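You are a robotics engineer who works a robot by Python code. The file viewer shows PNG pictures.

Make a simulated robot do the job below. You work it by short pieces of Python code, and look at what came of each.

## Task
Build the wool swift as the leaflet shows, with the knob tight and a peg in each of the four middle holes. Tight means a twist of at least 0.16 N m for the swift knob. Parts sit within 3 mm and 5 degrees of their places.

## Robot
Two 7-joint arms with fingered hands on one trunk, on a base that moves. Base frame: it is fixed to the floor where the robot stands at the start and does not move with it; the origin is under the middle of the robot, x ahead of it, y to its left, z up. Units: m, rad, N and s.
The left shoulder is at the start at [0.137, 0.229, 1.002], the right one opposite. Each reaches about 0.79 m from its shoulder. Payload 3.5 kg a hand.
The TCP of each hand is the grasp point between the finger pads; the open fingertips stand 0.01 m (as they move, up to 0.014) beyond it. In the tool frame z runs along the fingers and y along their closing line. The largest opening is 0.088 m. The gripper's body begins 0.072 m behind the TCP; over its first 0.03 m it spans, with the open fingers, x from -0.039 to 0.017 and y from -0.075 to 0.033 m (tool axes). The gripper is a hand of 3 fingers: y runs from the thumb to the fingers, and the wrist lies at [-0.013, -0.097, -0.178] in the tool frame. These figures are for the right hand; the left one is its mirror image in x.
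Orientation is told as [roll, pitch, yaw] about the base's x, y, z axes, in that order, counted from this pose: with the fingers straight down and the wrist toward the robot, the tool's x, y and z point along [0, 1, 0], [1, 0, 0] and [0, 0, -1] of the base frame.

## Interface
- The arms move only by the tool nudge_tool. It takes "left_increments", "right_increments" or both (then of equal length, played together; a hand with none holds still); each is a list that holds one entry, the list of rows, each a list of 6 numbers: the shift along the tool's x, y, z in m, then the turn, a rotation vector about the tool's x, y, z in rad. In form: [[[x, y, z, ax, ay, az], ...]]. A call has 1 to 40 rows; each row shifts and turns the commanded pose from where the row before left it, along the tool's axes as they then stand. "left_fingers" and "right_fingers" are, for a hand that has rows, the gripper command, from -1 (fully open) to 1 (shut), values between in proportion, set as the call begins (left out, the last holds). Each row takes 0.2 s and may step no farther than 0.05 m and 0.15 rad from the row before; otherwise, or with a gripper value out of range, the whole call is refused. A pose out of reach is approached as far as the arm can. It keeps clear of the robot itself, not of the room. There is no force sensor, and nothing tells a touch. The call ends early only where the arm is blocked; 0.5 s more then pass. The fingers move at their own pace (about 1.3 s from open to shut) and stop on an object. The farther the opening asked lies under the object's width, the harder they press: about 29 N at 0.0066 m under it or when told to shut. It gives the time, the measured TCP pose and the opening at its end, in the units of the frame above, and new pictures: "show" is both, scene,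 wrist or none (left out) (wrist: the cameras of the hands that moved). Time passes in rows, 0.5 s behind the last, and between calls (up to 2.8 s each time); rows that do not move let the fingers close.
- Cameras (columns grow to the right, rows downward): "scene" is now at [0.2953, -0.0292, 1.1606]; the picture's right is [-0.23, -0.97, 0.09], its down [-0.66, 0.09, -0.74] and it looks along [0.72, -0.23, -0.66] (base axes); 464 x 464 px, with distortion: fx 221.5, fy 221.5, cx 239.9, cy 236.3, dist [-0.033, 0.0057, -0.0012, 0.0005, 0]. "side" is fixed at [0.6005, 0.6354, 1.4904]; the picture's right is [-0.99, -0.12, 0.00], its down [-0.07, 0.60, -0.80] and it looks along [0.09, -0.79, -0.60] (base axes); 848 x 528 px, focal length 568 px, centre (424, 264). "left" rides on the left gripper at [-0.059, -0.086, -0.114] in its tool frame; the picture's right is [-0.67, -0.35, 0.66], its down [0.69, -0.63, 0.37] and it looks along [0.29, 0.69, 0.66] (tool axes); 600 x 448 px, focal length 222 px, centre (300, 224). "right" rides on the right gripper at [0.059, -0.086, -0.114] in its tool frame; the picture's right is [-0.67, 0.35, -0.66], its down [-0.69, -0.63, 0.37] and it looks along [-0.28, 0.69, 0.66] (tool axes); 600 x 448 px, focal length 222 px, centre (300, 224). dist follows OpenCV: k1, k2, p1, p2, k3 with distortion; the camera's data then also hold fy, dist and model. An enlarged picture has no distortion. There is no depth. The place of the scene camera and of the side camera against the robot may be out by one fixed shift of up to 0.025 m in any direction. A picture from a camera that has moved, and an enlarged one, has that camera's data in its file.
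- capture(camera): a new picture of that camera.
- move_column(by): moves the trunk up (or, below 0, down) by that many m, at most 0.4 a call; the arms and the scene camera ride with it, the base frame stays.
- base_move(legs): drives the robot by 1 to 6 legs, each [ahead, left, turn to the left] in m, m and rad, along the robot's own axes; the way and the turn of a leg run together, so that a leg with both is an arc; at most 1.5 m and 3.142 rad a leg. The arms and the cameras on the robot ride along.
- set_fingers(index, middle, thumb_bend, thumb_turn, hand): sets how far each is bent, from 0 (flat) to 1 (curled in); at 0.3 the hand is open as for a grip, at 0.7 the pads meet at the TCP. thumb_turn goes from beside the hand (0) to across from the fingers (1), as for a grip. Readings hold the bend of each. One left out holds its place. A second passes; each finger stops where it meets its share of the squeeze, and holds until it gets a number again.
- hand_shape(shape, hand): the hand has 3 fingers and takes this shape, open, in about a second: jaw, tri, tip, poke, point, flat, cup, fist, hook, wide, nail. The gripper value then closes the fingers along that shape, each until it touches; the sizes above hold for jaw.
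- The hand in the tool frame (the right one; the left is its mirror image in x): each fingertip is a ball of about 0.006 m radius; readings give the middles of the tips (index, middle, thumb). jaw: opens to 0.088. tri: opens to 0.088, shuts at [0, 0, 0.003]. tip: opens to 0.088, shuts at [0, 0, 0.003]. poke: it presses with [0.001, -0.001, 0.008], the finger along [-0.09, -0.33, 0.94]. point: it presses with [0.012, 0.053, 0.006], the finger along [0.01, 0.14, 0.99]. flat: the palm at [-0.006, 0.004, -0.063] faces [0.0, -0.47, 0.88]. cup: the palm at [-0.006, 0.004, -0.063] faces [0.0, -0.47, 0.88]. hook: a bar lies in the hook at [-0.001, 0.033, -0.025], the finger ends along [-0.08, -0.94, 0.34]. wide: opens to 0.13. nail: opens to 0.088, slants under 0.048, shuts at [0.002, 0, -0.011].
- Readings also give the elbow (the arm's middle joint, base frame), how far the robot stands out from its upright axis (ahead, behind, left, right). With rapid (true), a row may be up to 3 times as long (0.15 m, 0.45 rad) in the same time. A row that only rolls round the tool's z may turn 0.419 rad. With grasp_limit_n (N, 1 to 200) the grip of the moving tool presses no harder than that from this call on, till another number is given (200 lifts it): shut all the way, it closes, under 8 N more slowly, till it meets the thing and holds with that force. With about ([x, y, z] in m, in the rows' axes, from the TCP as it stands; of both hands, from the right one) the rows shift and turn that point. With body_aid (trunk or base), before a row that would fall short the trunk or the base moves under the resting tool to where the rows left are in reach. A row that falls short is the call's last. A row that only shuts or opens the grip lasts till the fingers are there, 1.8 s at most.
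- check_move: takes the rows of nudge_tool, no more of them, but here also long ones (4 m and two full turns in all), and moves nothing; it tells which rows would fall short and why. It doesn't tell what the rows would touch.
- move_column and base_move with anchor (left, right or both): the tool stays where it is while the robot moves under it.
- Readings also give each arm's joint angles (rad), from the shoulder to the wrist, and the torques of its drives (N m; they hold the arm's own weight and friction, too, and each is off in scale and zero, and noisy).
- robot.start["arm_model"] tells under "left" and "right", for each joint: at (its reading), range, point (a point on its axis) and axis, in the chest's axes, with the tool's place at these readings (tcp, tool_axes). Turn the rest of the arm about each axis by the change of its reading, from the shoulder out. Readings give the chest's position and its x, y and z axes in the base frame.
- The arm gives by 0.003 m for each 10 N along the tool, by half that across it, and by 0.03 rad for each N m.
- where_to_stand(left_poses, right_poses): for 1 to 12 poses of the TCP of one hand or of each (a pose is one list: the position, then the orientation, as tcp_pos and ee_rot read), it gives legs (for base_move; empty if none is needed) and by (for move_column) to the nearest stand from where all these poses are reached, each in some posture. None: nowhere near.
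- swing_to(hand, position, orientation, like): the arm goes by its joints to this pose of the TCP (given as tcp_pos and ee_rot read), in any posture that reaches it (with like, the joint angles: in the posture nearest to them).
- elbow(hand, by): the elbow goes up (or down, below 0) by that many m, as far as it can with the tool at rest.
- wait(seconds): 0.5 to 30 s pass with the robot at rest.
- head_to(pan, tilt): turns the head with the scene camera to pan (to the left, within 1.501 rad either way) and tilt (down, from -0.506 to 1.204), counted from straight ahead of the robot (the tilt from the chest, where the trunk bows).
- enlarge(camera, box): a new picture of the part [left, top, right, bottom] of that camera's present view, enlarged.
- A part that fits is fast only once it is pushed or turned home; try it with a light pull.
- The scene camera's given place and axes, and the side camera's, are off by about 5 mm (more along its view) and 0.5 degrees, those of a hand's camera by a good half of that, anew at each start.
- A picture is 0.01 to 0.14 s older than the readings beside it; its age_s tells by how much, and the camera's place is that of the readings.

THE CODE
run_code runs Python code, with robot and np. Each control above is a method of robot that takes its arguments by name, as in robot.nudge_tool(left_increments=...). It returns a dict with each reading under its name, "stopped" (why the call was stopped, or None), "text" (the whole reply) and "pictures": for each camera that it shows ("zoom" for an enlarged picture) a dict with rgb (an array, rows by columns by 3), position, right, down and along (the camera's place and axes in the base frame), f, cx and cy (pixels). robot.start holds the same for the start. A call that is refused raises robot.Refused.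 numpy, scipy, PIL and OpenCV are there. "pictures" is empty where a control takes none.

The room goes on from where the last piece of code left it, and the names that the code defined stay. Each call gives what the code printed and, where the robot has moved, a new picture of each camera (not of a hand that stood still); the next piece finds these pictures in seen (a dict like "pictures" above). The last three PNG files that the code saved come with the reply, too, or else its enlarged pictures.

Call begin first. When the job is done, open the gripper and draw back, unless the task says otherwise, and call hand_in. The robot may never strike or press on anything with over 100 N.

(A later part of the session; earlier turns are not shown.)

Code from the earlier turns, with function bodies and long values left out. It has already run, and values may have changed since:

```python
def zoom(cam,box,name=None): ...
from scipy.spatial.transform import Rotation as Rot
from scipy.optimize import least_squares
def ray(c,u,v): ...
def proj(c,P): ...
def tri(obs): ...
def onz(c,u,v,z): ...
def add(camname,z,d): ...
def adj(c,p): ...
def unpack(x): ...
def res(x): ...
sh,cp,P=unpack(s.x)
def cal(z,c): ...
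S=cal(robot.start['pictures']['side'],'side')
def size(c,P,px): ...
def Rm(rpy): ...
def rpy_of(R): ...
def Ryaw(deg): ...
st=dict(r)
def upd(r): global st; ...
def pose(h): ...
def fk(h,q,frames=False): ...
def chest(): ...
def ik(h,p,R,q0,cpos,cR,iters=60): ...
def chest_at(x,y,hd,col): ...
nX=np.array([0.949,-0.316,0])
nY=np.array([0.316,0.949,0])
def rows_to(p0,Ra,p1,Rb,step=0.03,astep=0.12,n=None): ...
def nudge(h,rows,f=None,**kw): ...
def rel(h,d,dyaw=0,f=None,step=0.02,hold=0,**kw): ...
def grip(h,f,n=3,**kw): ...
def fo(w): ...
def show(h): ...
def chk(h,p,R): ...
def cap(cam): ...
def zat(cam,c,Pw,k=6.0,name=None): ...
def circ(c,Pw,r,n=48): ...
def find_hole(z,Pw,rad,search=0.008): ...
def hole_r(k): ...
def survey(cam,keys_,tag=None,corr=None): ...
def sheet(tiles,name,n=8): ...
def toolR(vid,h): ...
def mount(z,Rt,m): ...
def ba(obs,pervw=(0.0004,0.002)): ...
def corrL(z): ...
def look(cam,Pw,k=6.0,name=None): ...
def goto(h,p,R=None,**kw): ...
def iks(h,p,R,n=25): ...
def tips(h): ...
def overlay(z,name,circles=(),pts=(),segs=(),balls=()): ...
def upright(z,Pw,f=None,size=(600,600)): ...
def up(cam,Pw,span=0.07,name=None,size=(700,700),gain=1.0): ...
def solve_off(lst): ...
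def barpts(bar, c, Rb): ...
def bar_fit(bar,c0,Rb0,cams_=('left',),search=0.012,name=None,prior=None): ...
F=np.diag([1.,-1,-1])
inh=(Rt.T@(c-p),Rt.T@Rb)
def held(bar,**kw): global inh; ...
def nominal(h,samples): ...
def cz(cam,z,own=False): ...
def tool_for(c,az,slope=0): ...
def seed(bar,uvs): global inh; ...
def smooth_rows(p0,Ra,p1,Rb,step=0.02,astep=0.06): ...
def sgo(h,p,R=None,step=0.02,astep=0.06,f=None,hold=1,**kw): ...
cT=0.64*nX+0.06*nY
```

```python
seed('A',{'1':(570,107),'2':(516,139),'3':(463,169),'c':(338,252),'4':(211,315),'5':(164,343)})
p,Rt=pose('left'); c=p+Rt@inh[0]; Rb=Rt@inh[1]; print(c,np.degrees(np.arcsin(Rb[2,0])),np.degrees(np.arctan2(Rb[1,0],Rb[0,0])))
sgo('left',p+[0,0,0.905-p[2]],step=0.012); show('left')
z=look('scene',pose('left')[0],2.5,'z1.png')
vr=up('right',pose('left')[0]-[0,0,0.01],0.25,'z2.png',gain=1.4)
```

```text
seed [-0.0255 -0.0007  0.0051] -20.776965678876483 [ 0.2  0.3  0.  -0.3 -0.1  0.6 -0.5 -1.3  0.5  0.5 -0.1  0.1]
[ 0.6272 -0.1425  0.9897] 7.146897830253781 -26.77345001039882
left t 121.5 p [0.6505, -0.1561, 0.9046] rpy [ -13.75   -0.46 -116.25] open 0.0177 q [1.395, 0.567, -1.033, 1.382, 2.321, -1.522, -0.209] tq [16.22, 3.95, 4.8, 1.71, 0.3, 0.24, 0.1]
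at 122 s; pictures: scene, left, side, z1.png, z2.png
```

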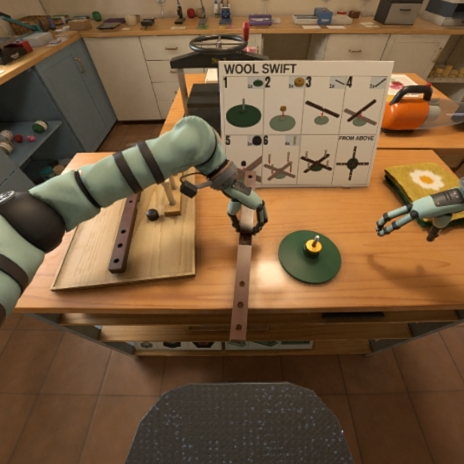

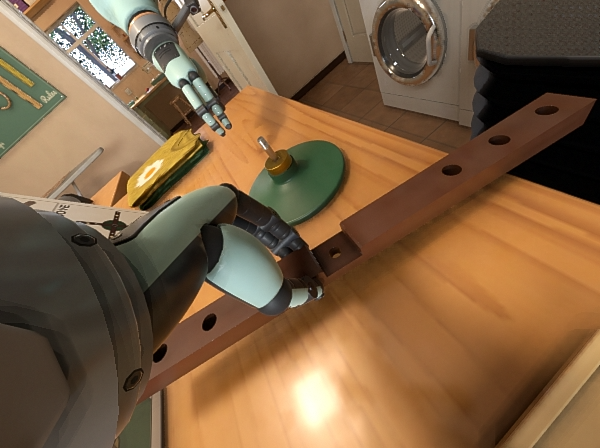

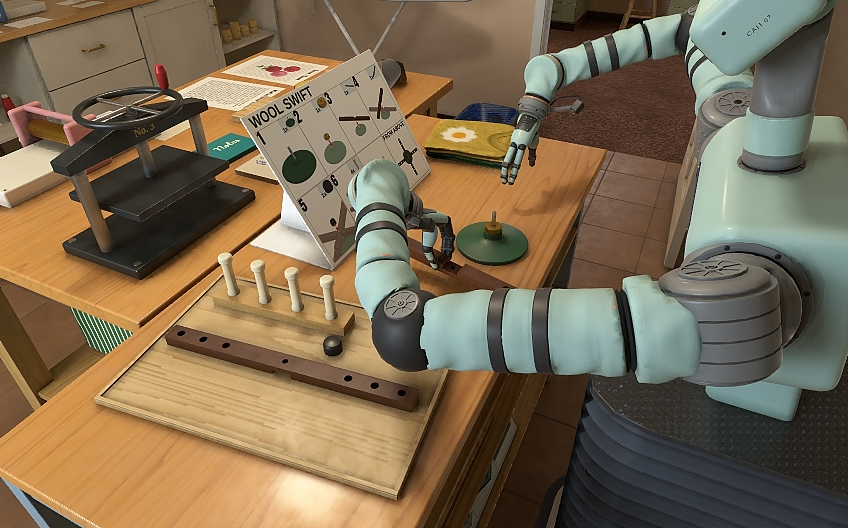

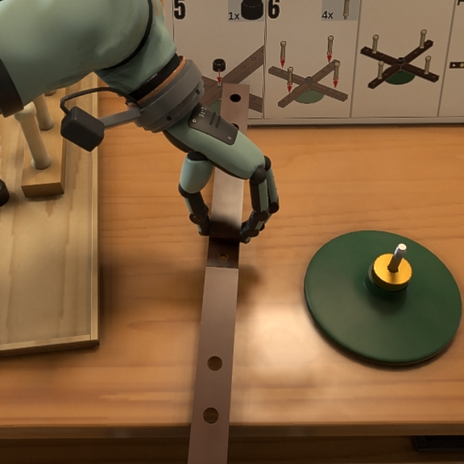

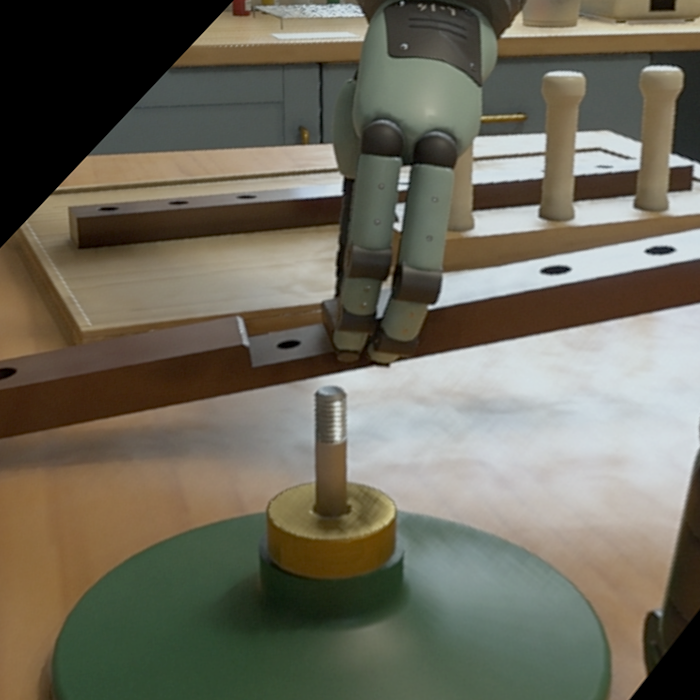

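```python
p,Rt=pose('left')
sgo('left',[p[0],p[1],0.885],Rm(np.radians([0,0,-116.25]))@Rot.from_euler('y',0).as_matrix() if False else Rot.from_rotvec(0.5*Rot.from_matrix(Ryaw(-116.25)@Rt.T).as_rotvec()).as_matrix()@Rt,step=0.005,astep=0.03); show('left')
sgo('left',[p[0],p[1],0.8765],Ryaw(-116.25),step=0.003,astep=0.03); show('left')
vr=up('right',pose('left')[0]-[0,0,0.01],0.25,'z1.png',gain=1.4)
z=look('left',pose('left')[0]-pose('left')[1][:,0]*0.02,2.5,'z2.png')
```

```text
left t 123.9 p [0.6513, -0.1568, 0.8844] rpy [  -6.88   -0.11 -116.43] open 0.0182 q [1.34, 0.586, -1.028, 1.48, 2.152, -1.421, -0.241] tq [15.96, 3.69, 4.77, 1.17, 0.15, 0.17, 0.02]
left t 125.7 p [0.6501, -0.1554, 0.8768] rpy [   0.11   -0.06 -116.08] open 0.0183 q [1.299, 0.62, -1.025, 1.593, 1.984, -1.33, -0.237] tq [14.42, 4.17, 4.91, 1.61, 0.04, 0.19, 0.01]
at 126 s; pictures: scene, left, side, z1.png, z2.png
```

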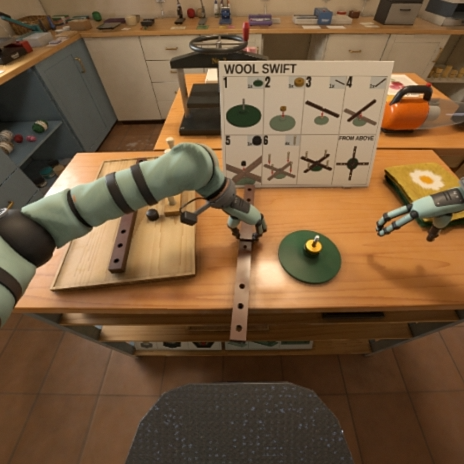

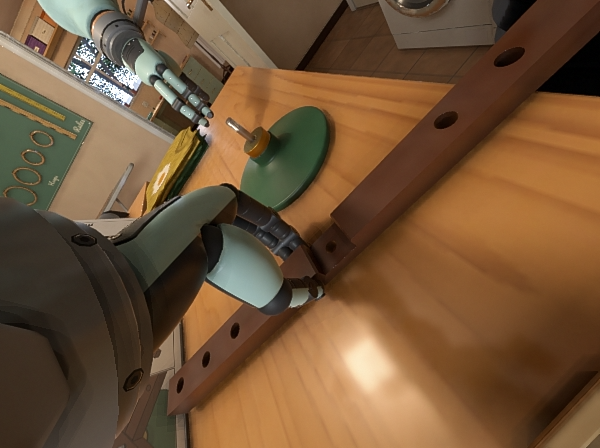

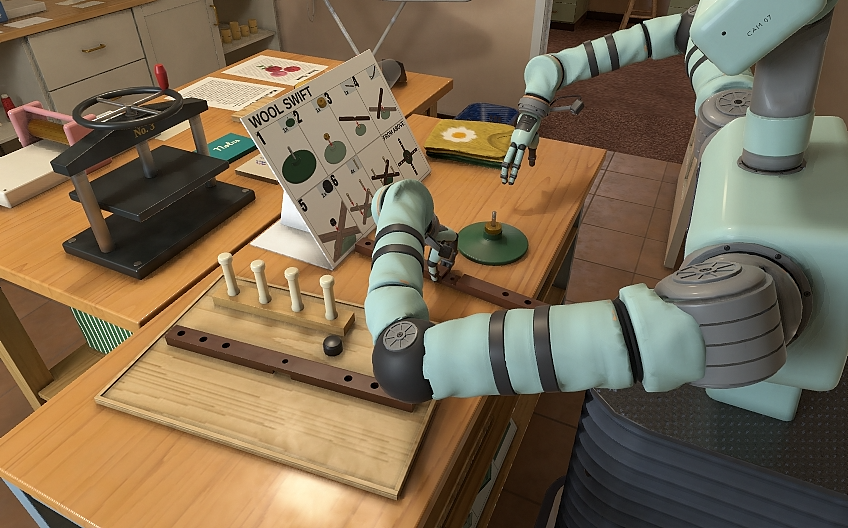

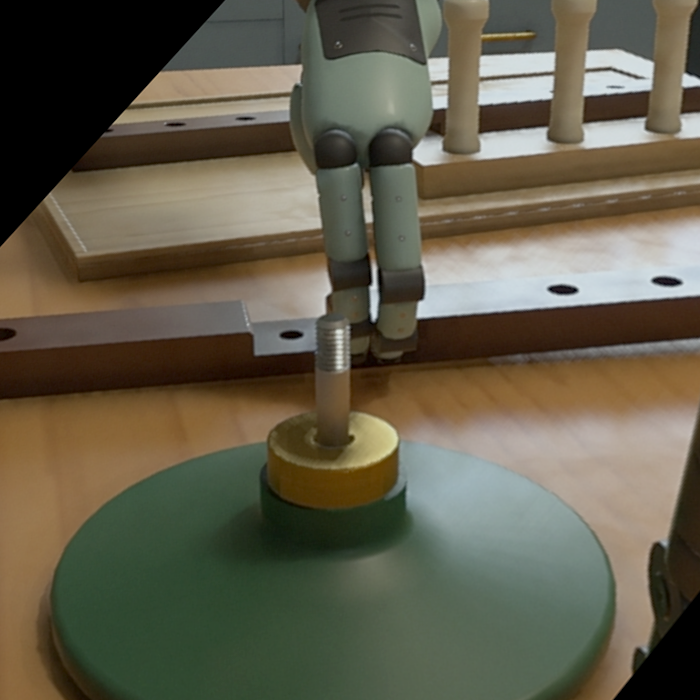

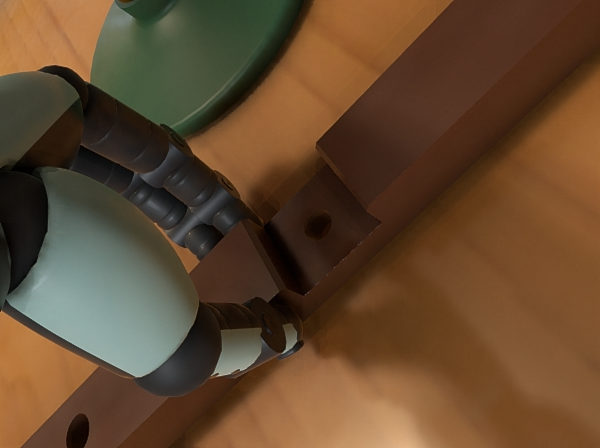

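```python
seed('A',{'2':(509,57),'3':(445,120),'c':(331,246),'4':(236,330),'5':(206,359),'6':(180,385)})
c,Rb=held('A',search=0.005)
rel('left',[0,0,-0.003],step=0.0015,hold=1); show('left'); c,Rb=held('A',search=0.005)
grip('left',fo(0.046),n=3); 
rel('left',[0,0,0.015],step=0.005,hold=2); show('left')
c,Rb=bar_fit('A',c,Rb,search=0.006,name='z1.png')
```

```text
seed [-0.0227  0.0006 -0.0032] -0.9953874353756685 [-0.4  0.1  0.7 -0.1 -0.1 -0.  -0.8  0.1  0.3 -0.   0.3 -0.1]
bar A c [ 0.6299 -0.1458  0.8801] az -23.53 slope 1.04 res [('l2', [0.0, 0.1]), ('l3', [-0.0, -0.2]), ('l4', [-0.0, 0.1]), ('l5', [-0.1, 0.0]), ('l6', [0.1, -0.0])]
 in hand [-0.0224  0.0003 -0.0033] tilt -0.93
left t 126.8 p [0.6511, -0.155, 0.8736] rpy [   0.11   -0.06 -116.08] open 0.0184 q [1.293, 0.616, -1.026, 1.592, 1.979, -1.328, -0.243] tq [15.14, 3.28, 4.34, 1.34, 0.02, 0.2, 0.15]
bar A c [ 0.6302 -0.1456  0.8773] az -21.80 slope 0.08 res [('l2', [0.0, 0.1]), ('l3', [-0.0, -0.2]), ('l4', [-0.0, 0.2]), ('l5', [-0.1, -0.2]), ('l6', [0.1, 0.1])]
 in hand [-0.0229  0.0008 -0.0037] tilt 0.03
left t 130.0 p [0.6507, -0.1559, 0.888] rpy [   0.4     0.   -116.14] open 0.0451 q [1.318, 0.63, -1.019, 1.606, 2.0, -1.34, -0.218] tq [14.0, 4.52, 5.02, 1.53, 0.09, 0.17, 0.11]
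bar A c [ 0.6292 -0.1456  0.8769] az -22.27 slope 0.19 res [('l2', [-0.0, 0.0]), ('l3', [0.0, -0.1]), ('l4', [0.1, 0.2]), ('l5', [-0.1, -0.1]), ('l6', [-0.0, -0.1])]
at 130 s; pictures: scene, left, side, z1.png
```

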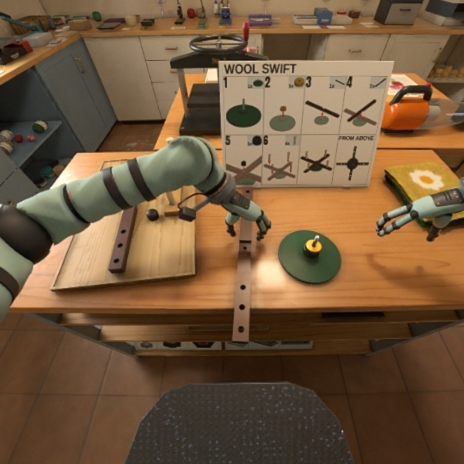

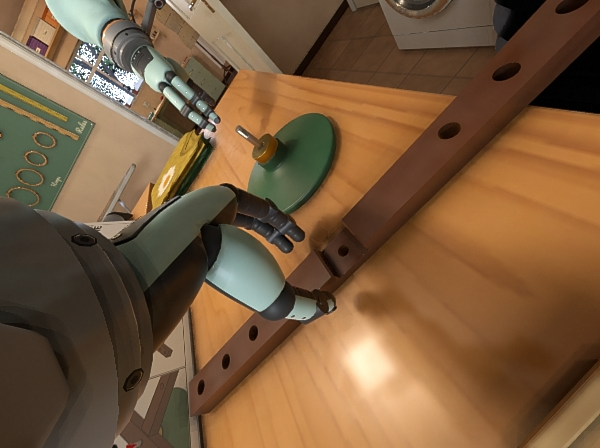

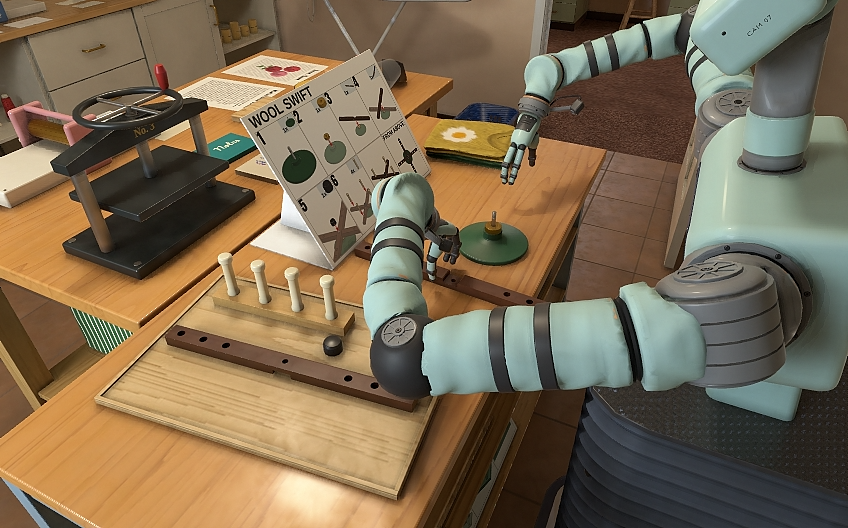

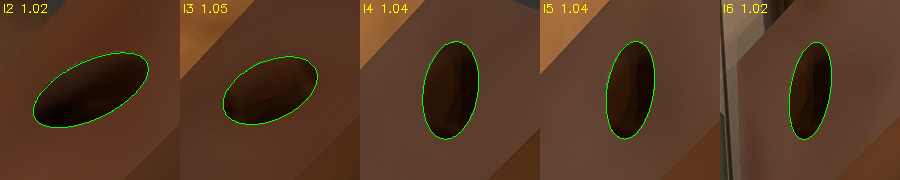

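```python
az=np.degrees(np.arctan2(Rb[1,0],Rb[0,0])); RA=Ryaw(az-90); cA=c.copy(); g=cA-RA[:,0]*0.0015
sgo('left',[g[0],g[1],0.888],RA,step=0.01); c,Rb=bar_fit('A',c,Rb,search=0.006); show('left')
g=c-RA[:,0]*0.0015; p,_=pose('left')
rel('left',[g[0]-p[0],g[1]-p[1],-(p[2]-c[2])-0.0062],step=0.003,hold=2); show('left'); print(st['left_fingertips'])
grip('left',1,n=6,grasp_limit_n=18); show('left'); print(st['left_fingertips'])
vr=up('right',pose('left')[0],0.1,'z1.png',gain=1.4)
z=look('left',pose('left')[0],3.5); overlay(z,'z2.png',balls=tips('left'))
```

```text
bar A c [ 0.6291 -0.1442  0.8783] az -22.13 slope 0.00 res [('l1', [-0.0, 0.1]), ('l2', [0.1, 0.2]), ('l3', [0.1, -0.1]), ('lc', [-0.5, -0.4]), ('l4', [0.1, 0.2]), ('l5', [0.1, 0.1]), ('l6', [0.1, -0.0])]
left t 131.2 p [0.6283, -0.1439, 0.8897] rpy [  -0.11   -0.17 -111.96] open 0.0451 q [1.299, 0.688, -1.049, 1.752, 1.908, -1.265, -0.072] tq [13.59, 4.49, 4.59, 1.72, 0.05, 0.19, 0.12]
left t 132.8 p [0.627, -0.145, 0.8718] rpy [  -0.11   -0.23 -111.96] open 0.0451 q [1.265, 0.674, -1.059, 1.742, 1.871, -1.244, -0.094] tq [13.86, 4.17, 5.08, 1.95, 0.07, 0.19, 0.08]
[[-0.0045, 0.0291, 0.0034], [0.0097, 0.029, 0.0024], [0.0001, -0.0302, 0.0023]]
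left t 135.2 p [0.627, -0.145, 0.8716] rpy [  -0.11   -0.17 -111.96] open 0.0217 q [1.265, 0.674, -1.059, 1.742, 1.871, -1.244, -0.094] tq [14.17, 3.85, 5.0, 1.77, 0.09, 0.23, 0.12]
[[-0.0045, 0.0159, 0.0032], [0.0081, 0.0155, 0.0028], [-0.0005, -0.0201, 0.0018]]
at 135 s; pictures: scene, left, side, z1.png, z2.png
```

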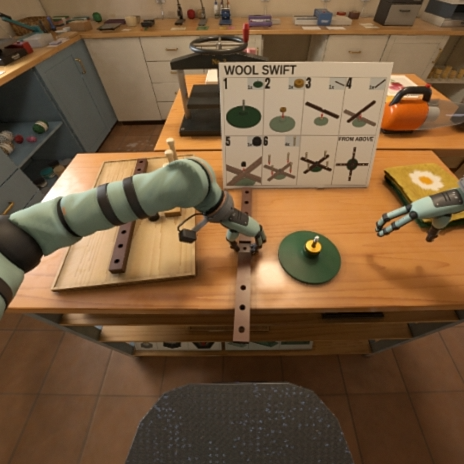

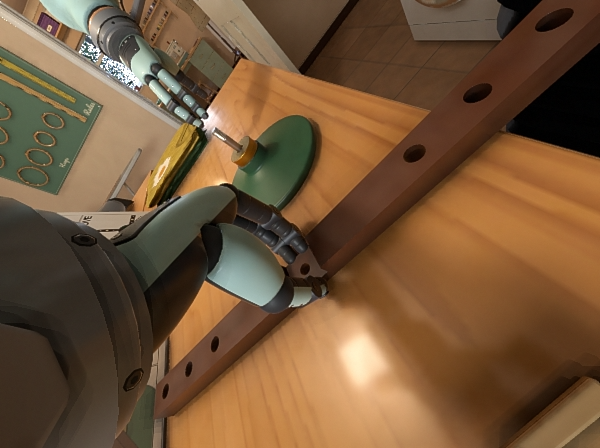

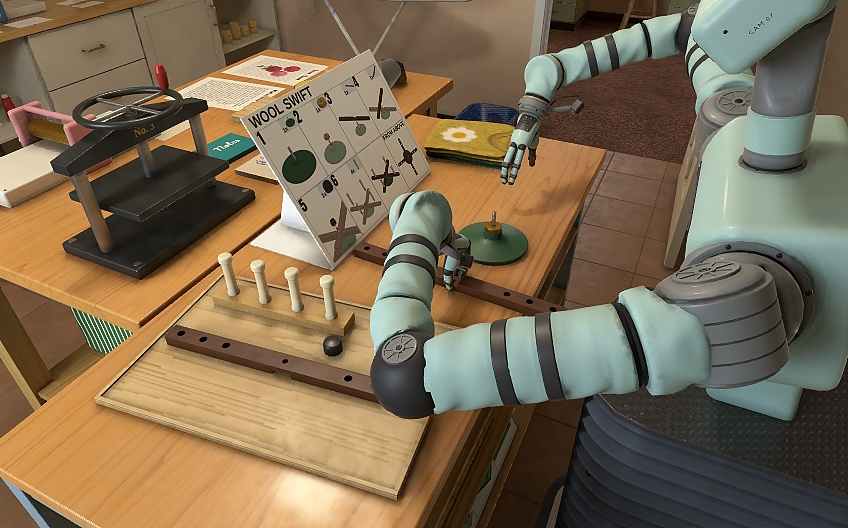

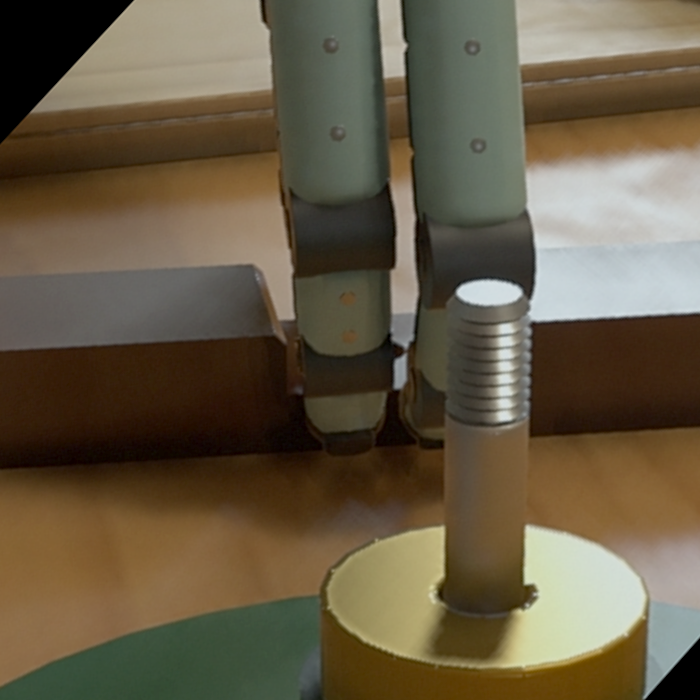

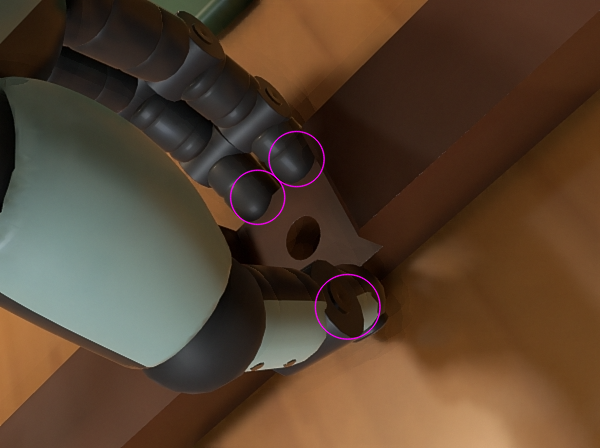

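```python
p,Rt=pose('left'); inh=(Rt.T@(c-p),Rt.T@Rb); held('A',search=0.006)
sgo('left',p+[0,0,0.015],step=0.004); held('A',search=0.008); show('left')
upd(robot.wait(seconds=3)); held('A',search=0.008,name='z1.png'); print(st['left_fingertips'])
vr=up('right',pose('left')[0],0.2,'z2.png',gain=1.4)
```

```text
bar A c [ 0.6294 -0.1449  0.8778] az -21.64 slope 0.06 res [('l1', [0.1, 0.2]), ('l2', [0.1, -0.1]), ('l3', [0.1, -0.1]), ('lc', [-0.6, -0.3]), ('l4', [0.1, 0.0]), ('l5', [0.1, 0.1]), ('l6', [0.1, 0.0])]
 in hand [ 0.0022 -0.001  -0.0062] tilt -0.18
bar A c [ 0.6286 -0.1434  0.8911] az -21.03 slope -0.56 res [('l1', [-0.0, -0.1]), ('l2', [0.0, 0.0]), ('l3', [-0.0, 0.0]), ('l4', [0.1, -0.0]), ('l5', [-0.0, -0.0]), ('l6', [-0.1, 0.0])]
 in hand [ 0.0023 -0.001  -0.0062] tilt 0.44
left t 136.7 p [0.6261, -0.1435, 0.8849] rpy [  -0.11   -0.23 -111.96] open 0.0217 q [1.293, 0.688, -1.051, 1.758, 1.899, -1.26, -0.072] tq [13.9, 3.57, 5.1, 1.37, 0.08, 0.22, 0.08]
bar A c [ 0.6286 -0.1435  0.8909] az -21.04 slope -0.70 res [('l1', [0.0, -0.0]), ('l2', [-0.1, 0.1]), ('l3', [-0.0, -0.0]), ('l4', [0.2, 0.0]), ('l5', [-0.0, 0.0]), ('l6', [-0.1, -0.0])]
 in hand [ 0.0023 -0.001  -0.0062] tilt 0.58
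[[-0.0045, 0.0159, 0.0032], [0.0081, 0.0155, 0.0028], [-0.0001, -0.0185, 0.0024]]
at 140 s; pictures: scene, left, side, z1.png, z2.png
```

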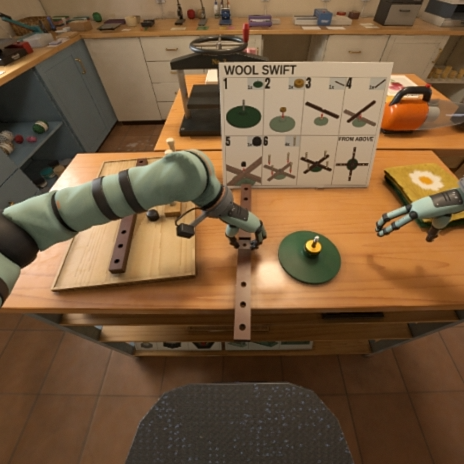

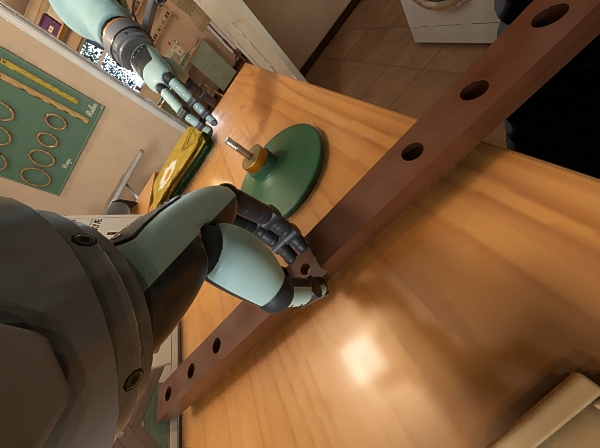

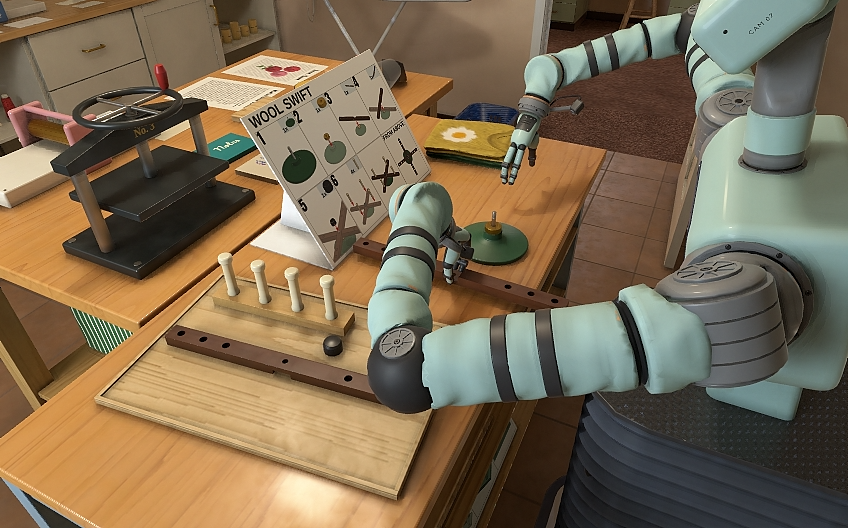

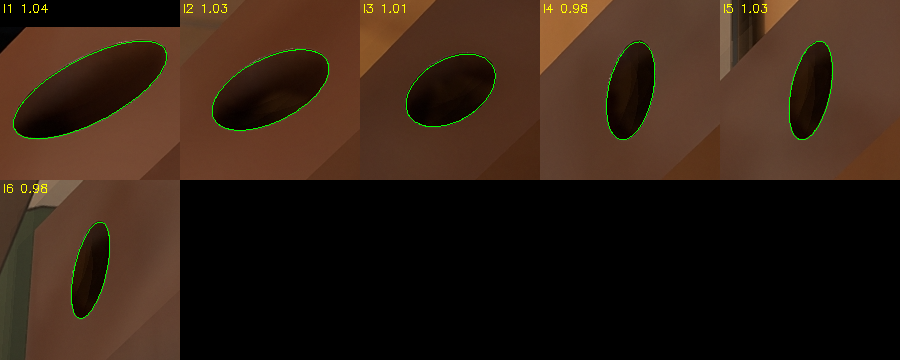

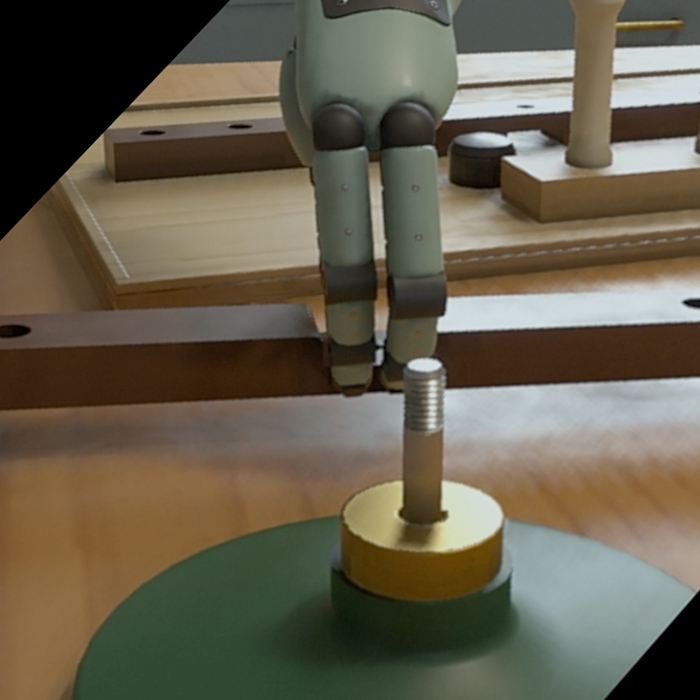

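```python
p,_=pose('left')
sgo('left',*tool_for([p[0],p[1],0.975],-21),step=0.015)
sgo('left',*tool_for([P['pt'][0],P['pt'][1],0.975],-50),step=0.015,astep=0.05); held('A',search=0.01)
sgo('left',*tool_for(P['pt']+[0,0,0.028],-50),step=0.006); c,Rb=held('A',search=0.008); show('left')
vl=up('left',P['pt']+[0,0,0.003],0.08,'z1.png',gain=1.3); vr=up('right',P['pt']+[0,0,0.005],0.08,'z2.png',gain=1.6); vs=up('scene',P['pt']+[0,0,0.005],0.1,'z3.png',gain=1.3)
```

```text
bar A c [ 0.564  -0.2751  0.973 ] az -52.36 slope 0.15 res [('l1', [-0.1, -0.1]), ('l2', [0.0, 0.2]), ('l3', [0.0, -0.0]), ('l4', [-0.0, 0.0]), ('l5', [-0.0, -0.3]), ('l6', [-0.0, 0.2])]
 in hand [ 0.0019 -0.0009 -0.006 ] tilt 0.59
bar A c [ 0.5636 -0.2752  0.9638] az -46.80 slope 1.29 res [('l1', [0.0, -0.0]), ('l2', [-0.0, 0.0]), ('l3', [-0.0, 0.0]), ('l4', [0.0, 0.2]), ('l5', [0.1, -0.6]), ('l6', [-0.1, 0.3])]
 in hand [ 0.0007 -0.0003 -0.006 ] tilt -0.72
left t 146.4 p [0.5629, -0.275, 0.9577] rpy [   0.57   -0.17 -138.66] open 0.0201 q [1.609, 0.218, -1.03, 1.234, 2.25, -1.546, -0.386] tq [15.85, 3.95, 4.72, 1.58, 0.18, 0.25, 0.06]
at 146 s; pictures: scene, left, side, z1.png, z2.png, z3.png
```

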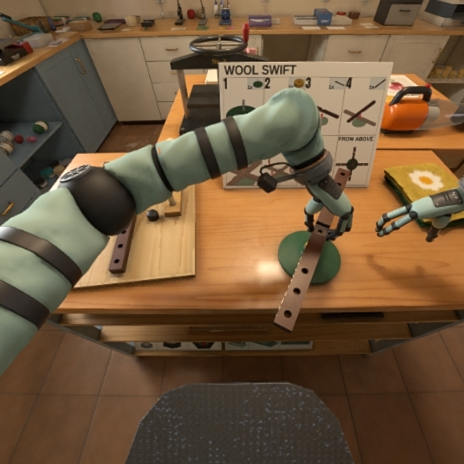

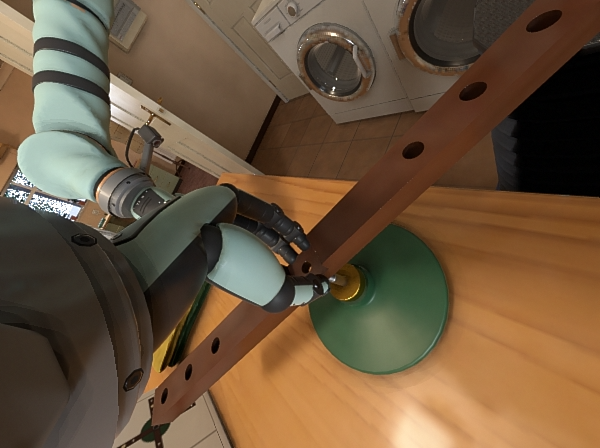

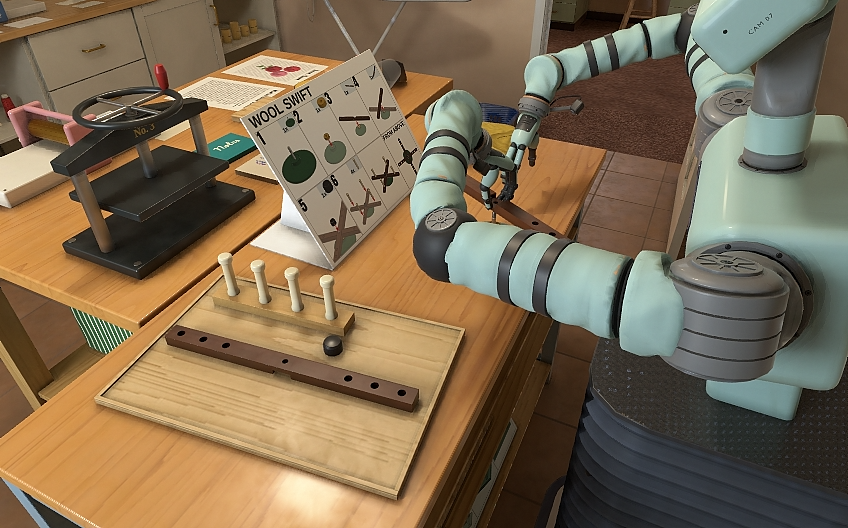

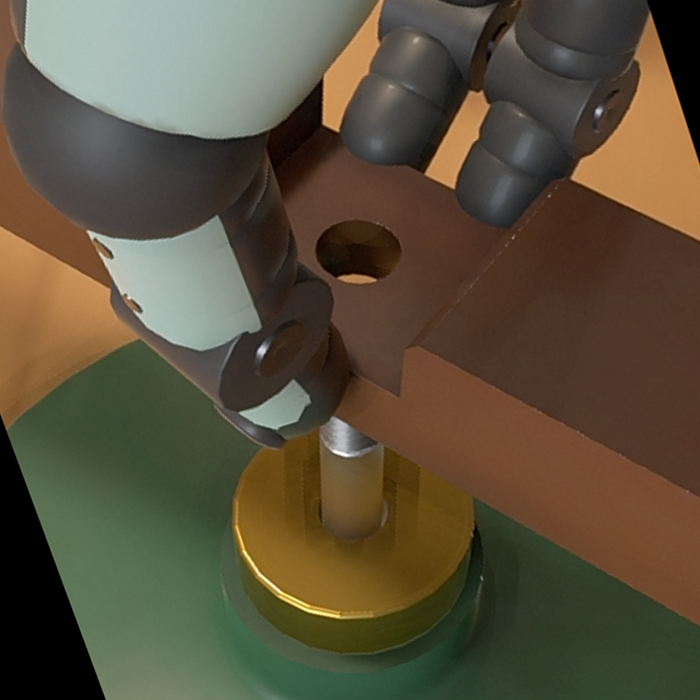

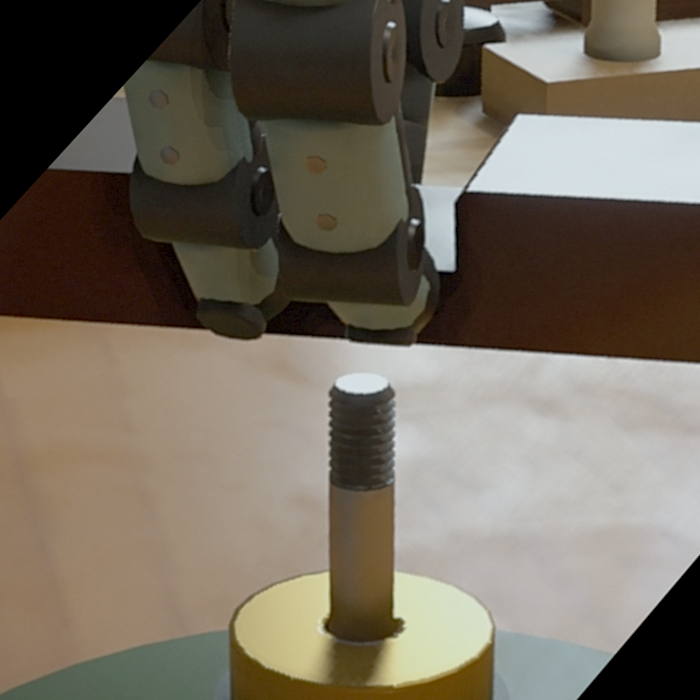

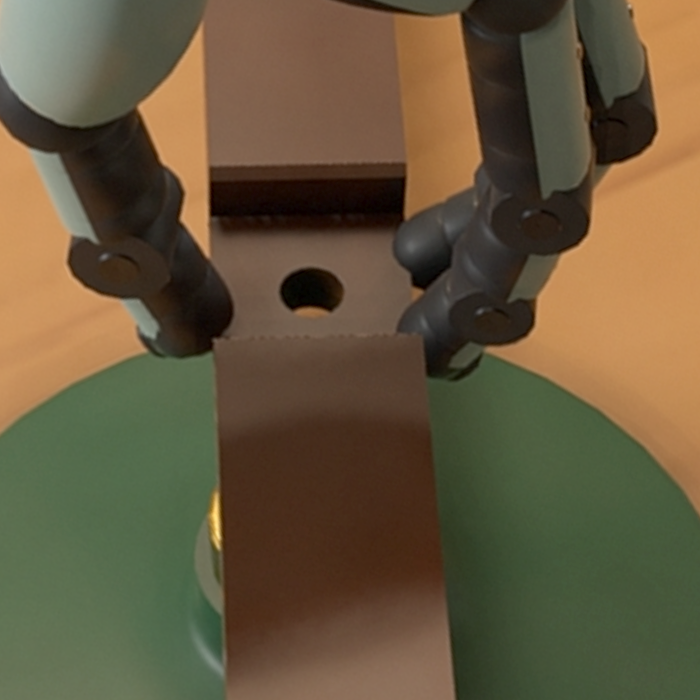

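```python
d=solve_off([(vl,0.7),(vr,-0.75),(vs,0.2)])
rel('left',-d+[0,0,-0.008],step=0.002,hold=4); c,Rb=held('A',search=0.008); show('left')
vl=up('left',P['pt']+[0,0,0.0],0.07,'z1.png',gain=1.3); vr=up('right',P['pt']+[0,0,0.0],0.07,'z2.png',gain=1.6); vs=up('scene',P['pt']+[0,0,0.0],0.07,'z3.png',gain=1.3)
```

```text
offset mm [-0.6198  0.4277] res [-0.003  -0.0025  0.0011]
bar A c [ 0.5635 -0.2752  0.9554] az -45.88 slope 1.34 res [('l1', [0.2, 0.0]), ('l2', [-0.0, 0.1]), ('l3', [-0.1, 0.2]), ('lc', [-0.3, -0.7]), ('l4', [0.0, 0.3]), ('l5', [0.1, -0.4]), ('l6', [0.1, 0.4])]
 in hand [ 0.001  -0.0004 -0.006 ] tilt -0.77
left t 148.4 p [0.5626, -0.2748, 0.9494] rpy [   0.57   -0.06 -138.54] open 0.0199 q [1.597, 0.211, -1.033, 1.229, 2.236, -1.539, -0.396] tq [15.41, 3.93, 4.83, 1.64, 0.2, 0.26, 0.11]
at 148 s; pictures: scene, left, side, z1.png, z2.png, z3.png
```

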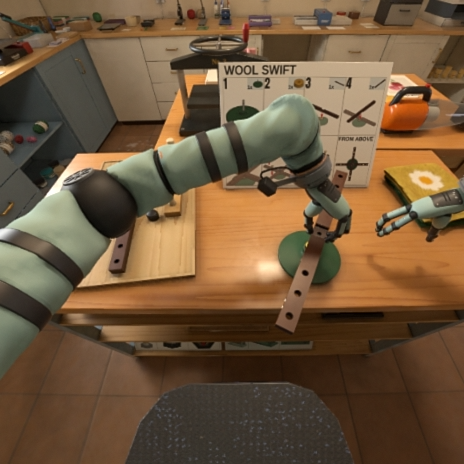

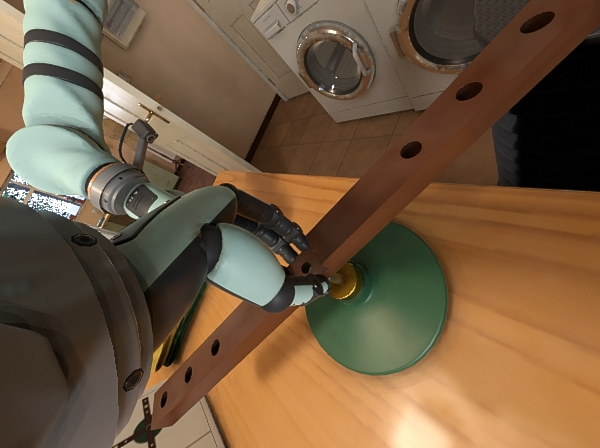

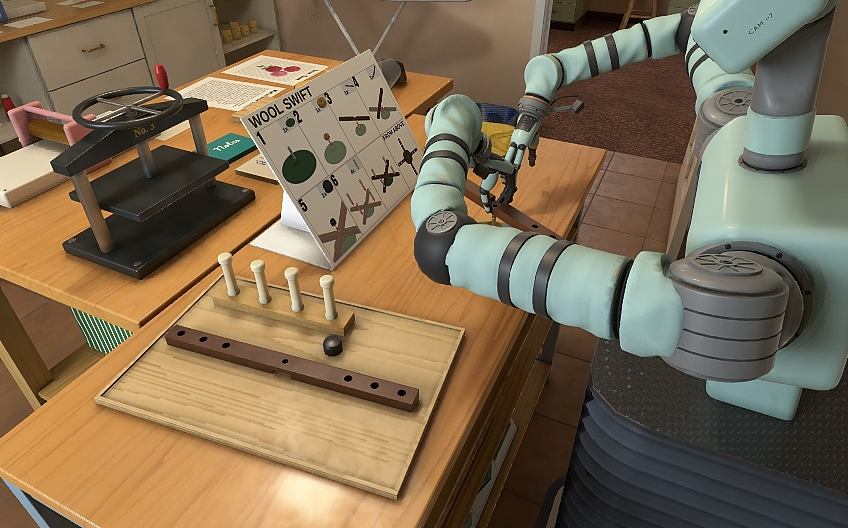

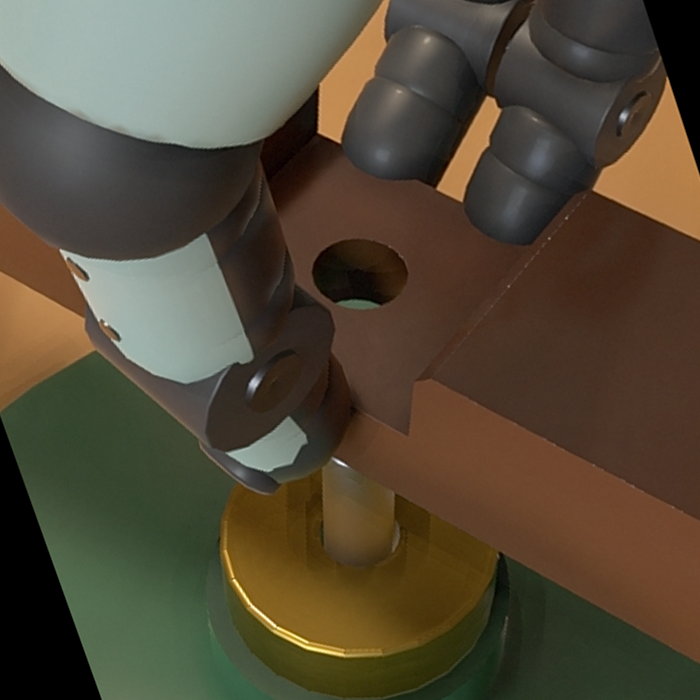

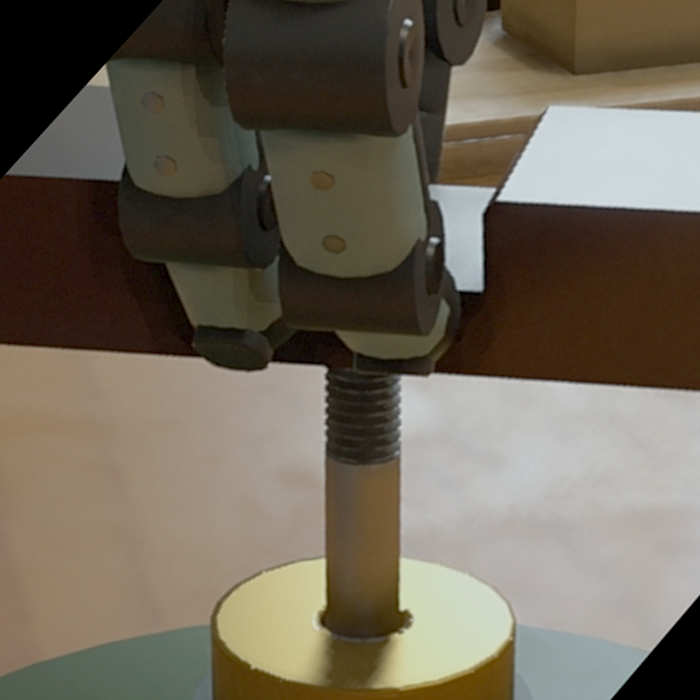

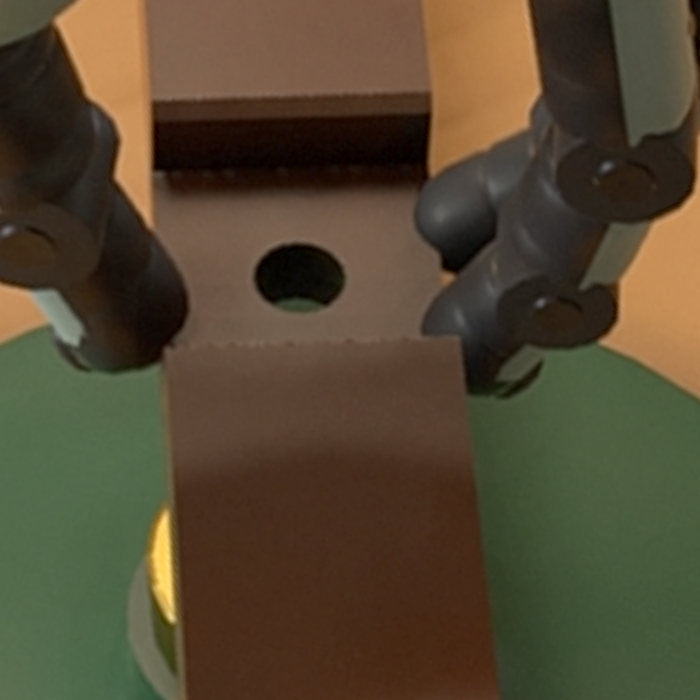

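```python
d=solve_off([(vl,0.2),(vr,0.3),(vs,0.6)])
rel('left',-d*0.8,hold=1)
rel('left',[0,0,-0.012],step=0.0015,hold=2); c,Rb=held('A',search=0.008); show('left')
vl=up('left',P['pt']+[0,0,0.0],0.07,'z1.png',gain=1.3); vr=up('right',P['pt']+[0,0,-0.005],0.07,'z2.png',gain=1.6)
```

```text
offset mm [-0.2318 -0.7294] res [-0.1251 -0.1033  0.046 ]
bar A c [ 0.565  -0.276   0.9442] az -47.39 slope 0.78 res [('l1', [-0.0, -0.0]), ('l2', [-0.0, -0.1]), ('l3', [0.1, 0.1]), ('l4', [0.0, 0.1]), ('l5', [-0.1, -0.1]), ('l6', [0.0, -0.0])]
 in hand [ 0.0015 -0.0003 -0.006 ] tilt -0.21
left t 151.2 p [0.5638, -0.2751, 0.9382] rpy [   0.57   -0.06 -138.54] open 0.0198 q [1.573, 0.208, -1.04, 1.229, 2.215, -1.527, -0.412] tq [15.91, 3.59, 4.74, 1.65, 0.2, 0.23, 0.07]
at 151 s; pictures: scene, left, side, z1.png, z2.png
```

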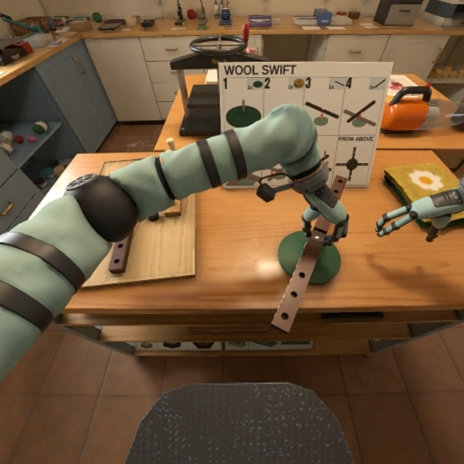

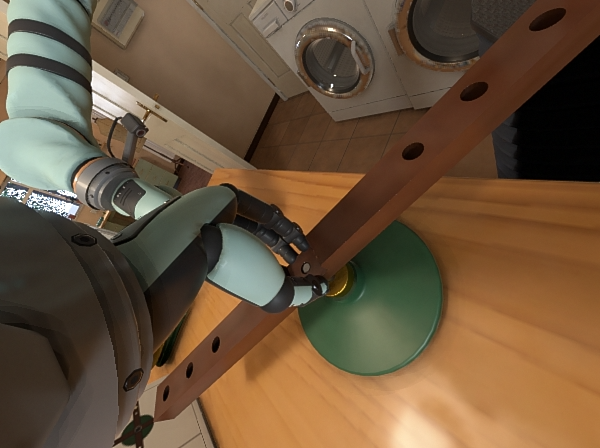

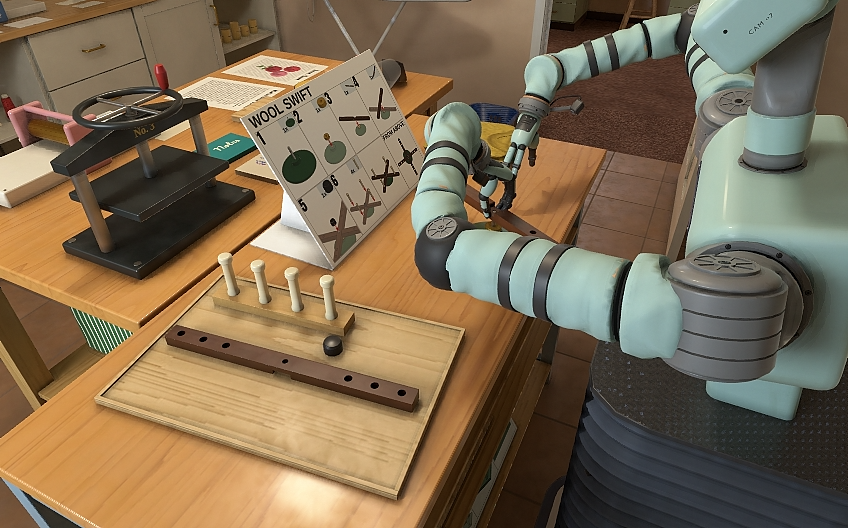

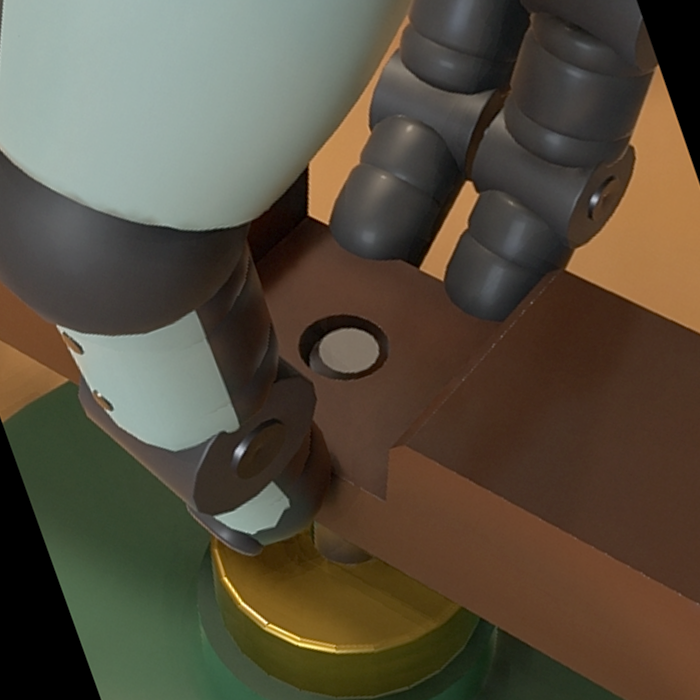

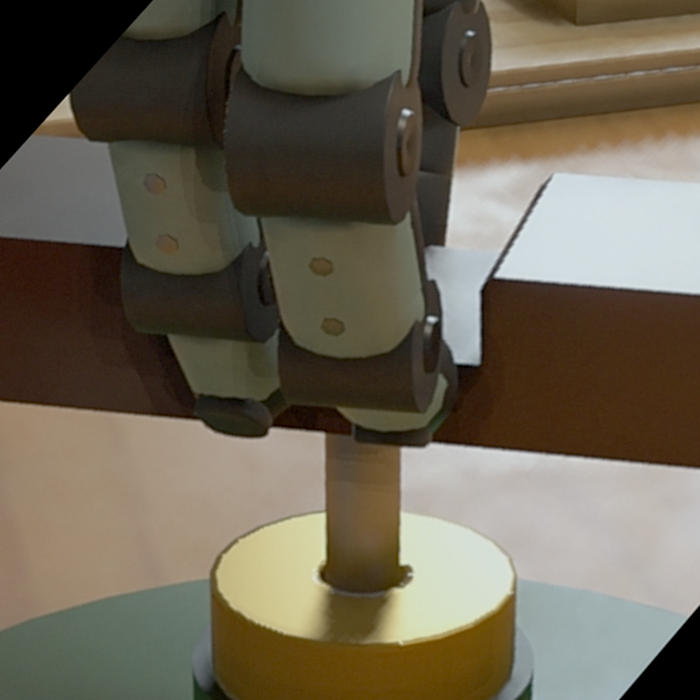

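```python
rel('left',vl['right']*0.0004+[0,0,-0.0235],step=0.002,hold=2); c,Rb=held('A',search=0.008); show('left')
vr=up('right',P['pb']+[0,0,0.018],0.07,'z1.png',gain=1.6)
grip('left',fo(0.045),n=4)
rel('left',[0,0,0.05],step=0.008,hold=2); show('left')
cA,RbA=bar_fit('A',c,Rb,search=0.008)
vl=up('left',P['pb']+[0,0,0.02],0.07,'z2.png',gain=1.3); vr=up('right',P['pb']+[0,0,0.018],0.07,'z3.png',gain=1.6)
```

```text
bar A c [ 0.5648 -0.2758  0.9212] az -49.05 slope 0.09 res [('l1', [-0.1, -0.1]), ('l2', [0.1, -0.0]), ('l3', [0.1, 0.2]), ('l4', [-0.0, 0.0]), ('l5', [-0.0, -0.2]), ('l6', [-0.0, 0.1])]
 in hand [ 0.0019 -0.0014 -0.0067] tilt 0.6
left t 154.1 p [0.5625, -0.2753, 0.9144] rpy [   0.69   -0.17 -138.54] open 0.0206 q [1.529, 0.194, -1.052, 1.218, 2.173, -1.501, -0.447] tq [14.02, 4.17, 3.73, 0.95, -0.2, -0.04, -0.03]
left t 158.0 p [0.5636, -0.2751, 0.9627] rpy [   0.57   -0.06 -138.54] open 0.0443 q [1.618, 0.215, -1.018, 1.225, 2.258, -1.564, -0.377] tq [15.2, 3.87, 4.48, 1.32, 0.13, 0.18, 0.13]
bar A c [ 0.565  -0.2747  0.9207] az -49.02 slope 0.01 res [('l1', [-0.0, 0.0]), ('l2', [0.0, -0.0]), ('l4', [0.0, 0.1]), ('l5', [-0.1, -0.1]), ('l6', [0.1, 0.1])]
at 158 s; pictures: scene, left, side, z1.png, z2.png, z3.png
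```

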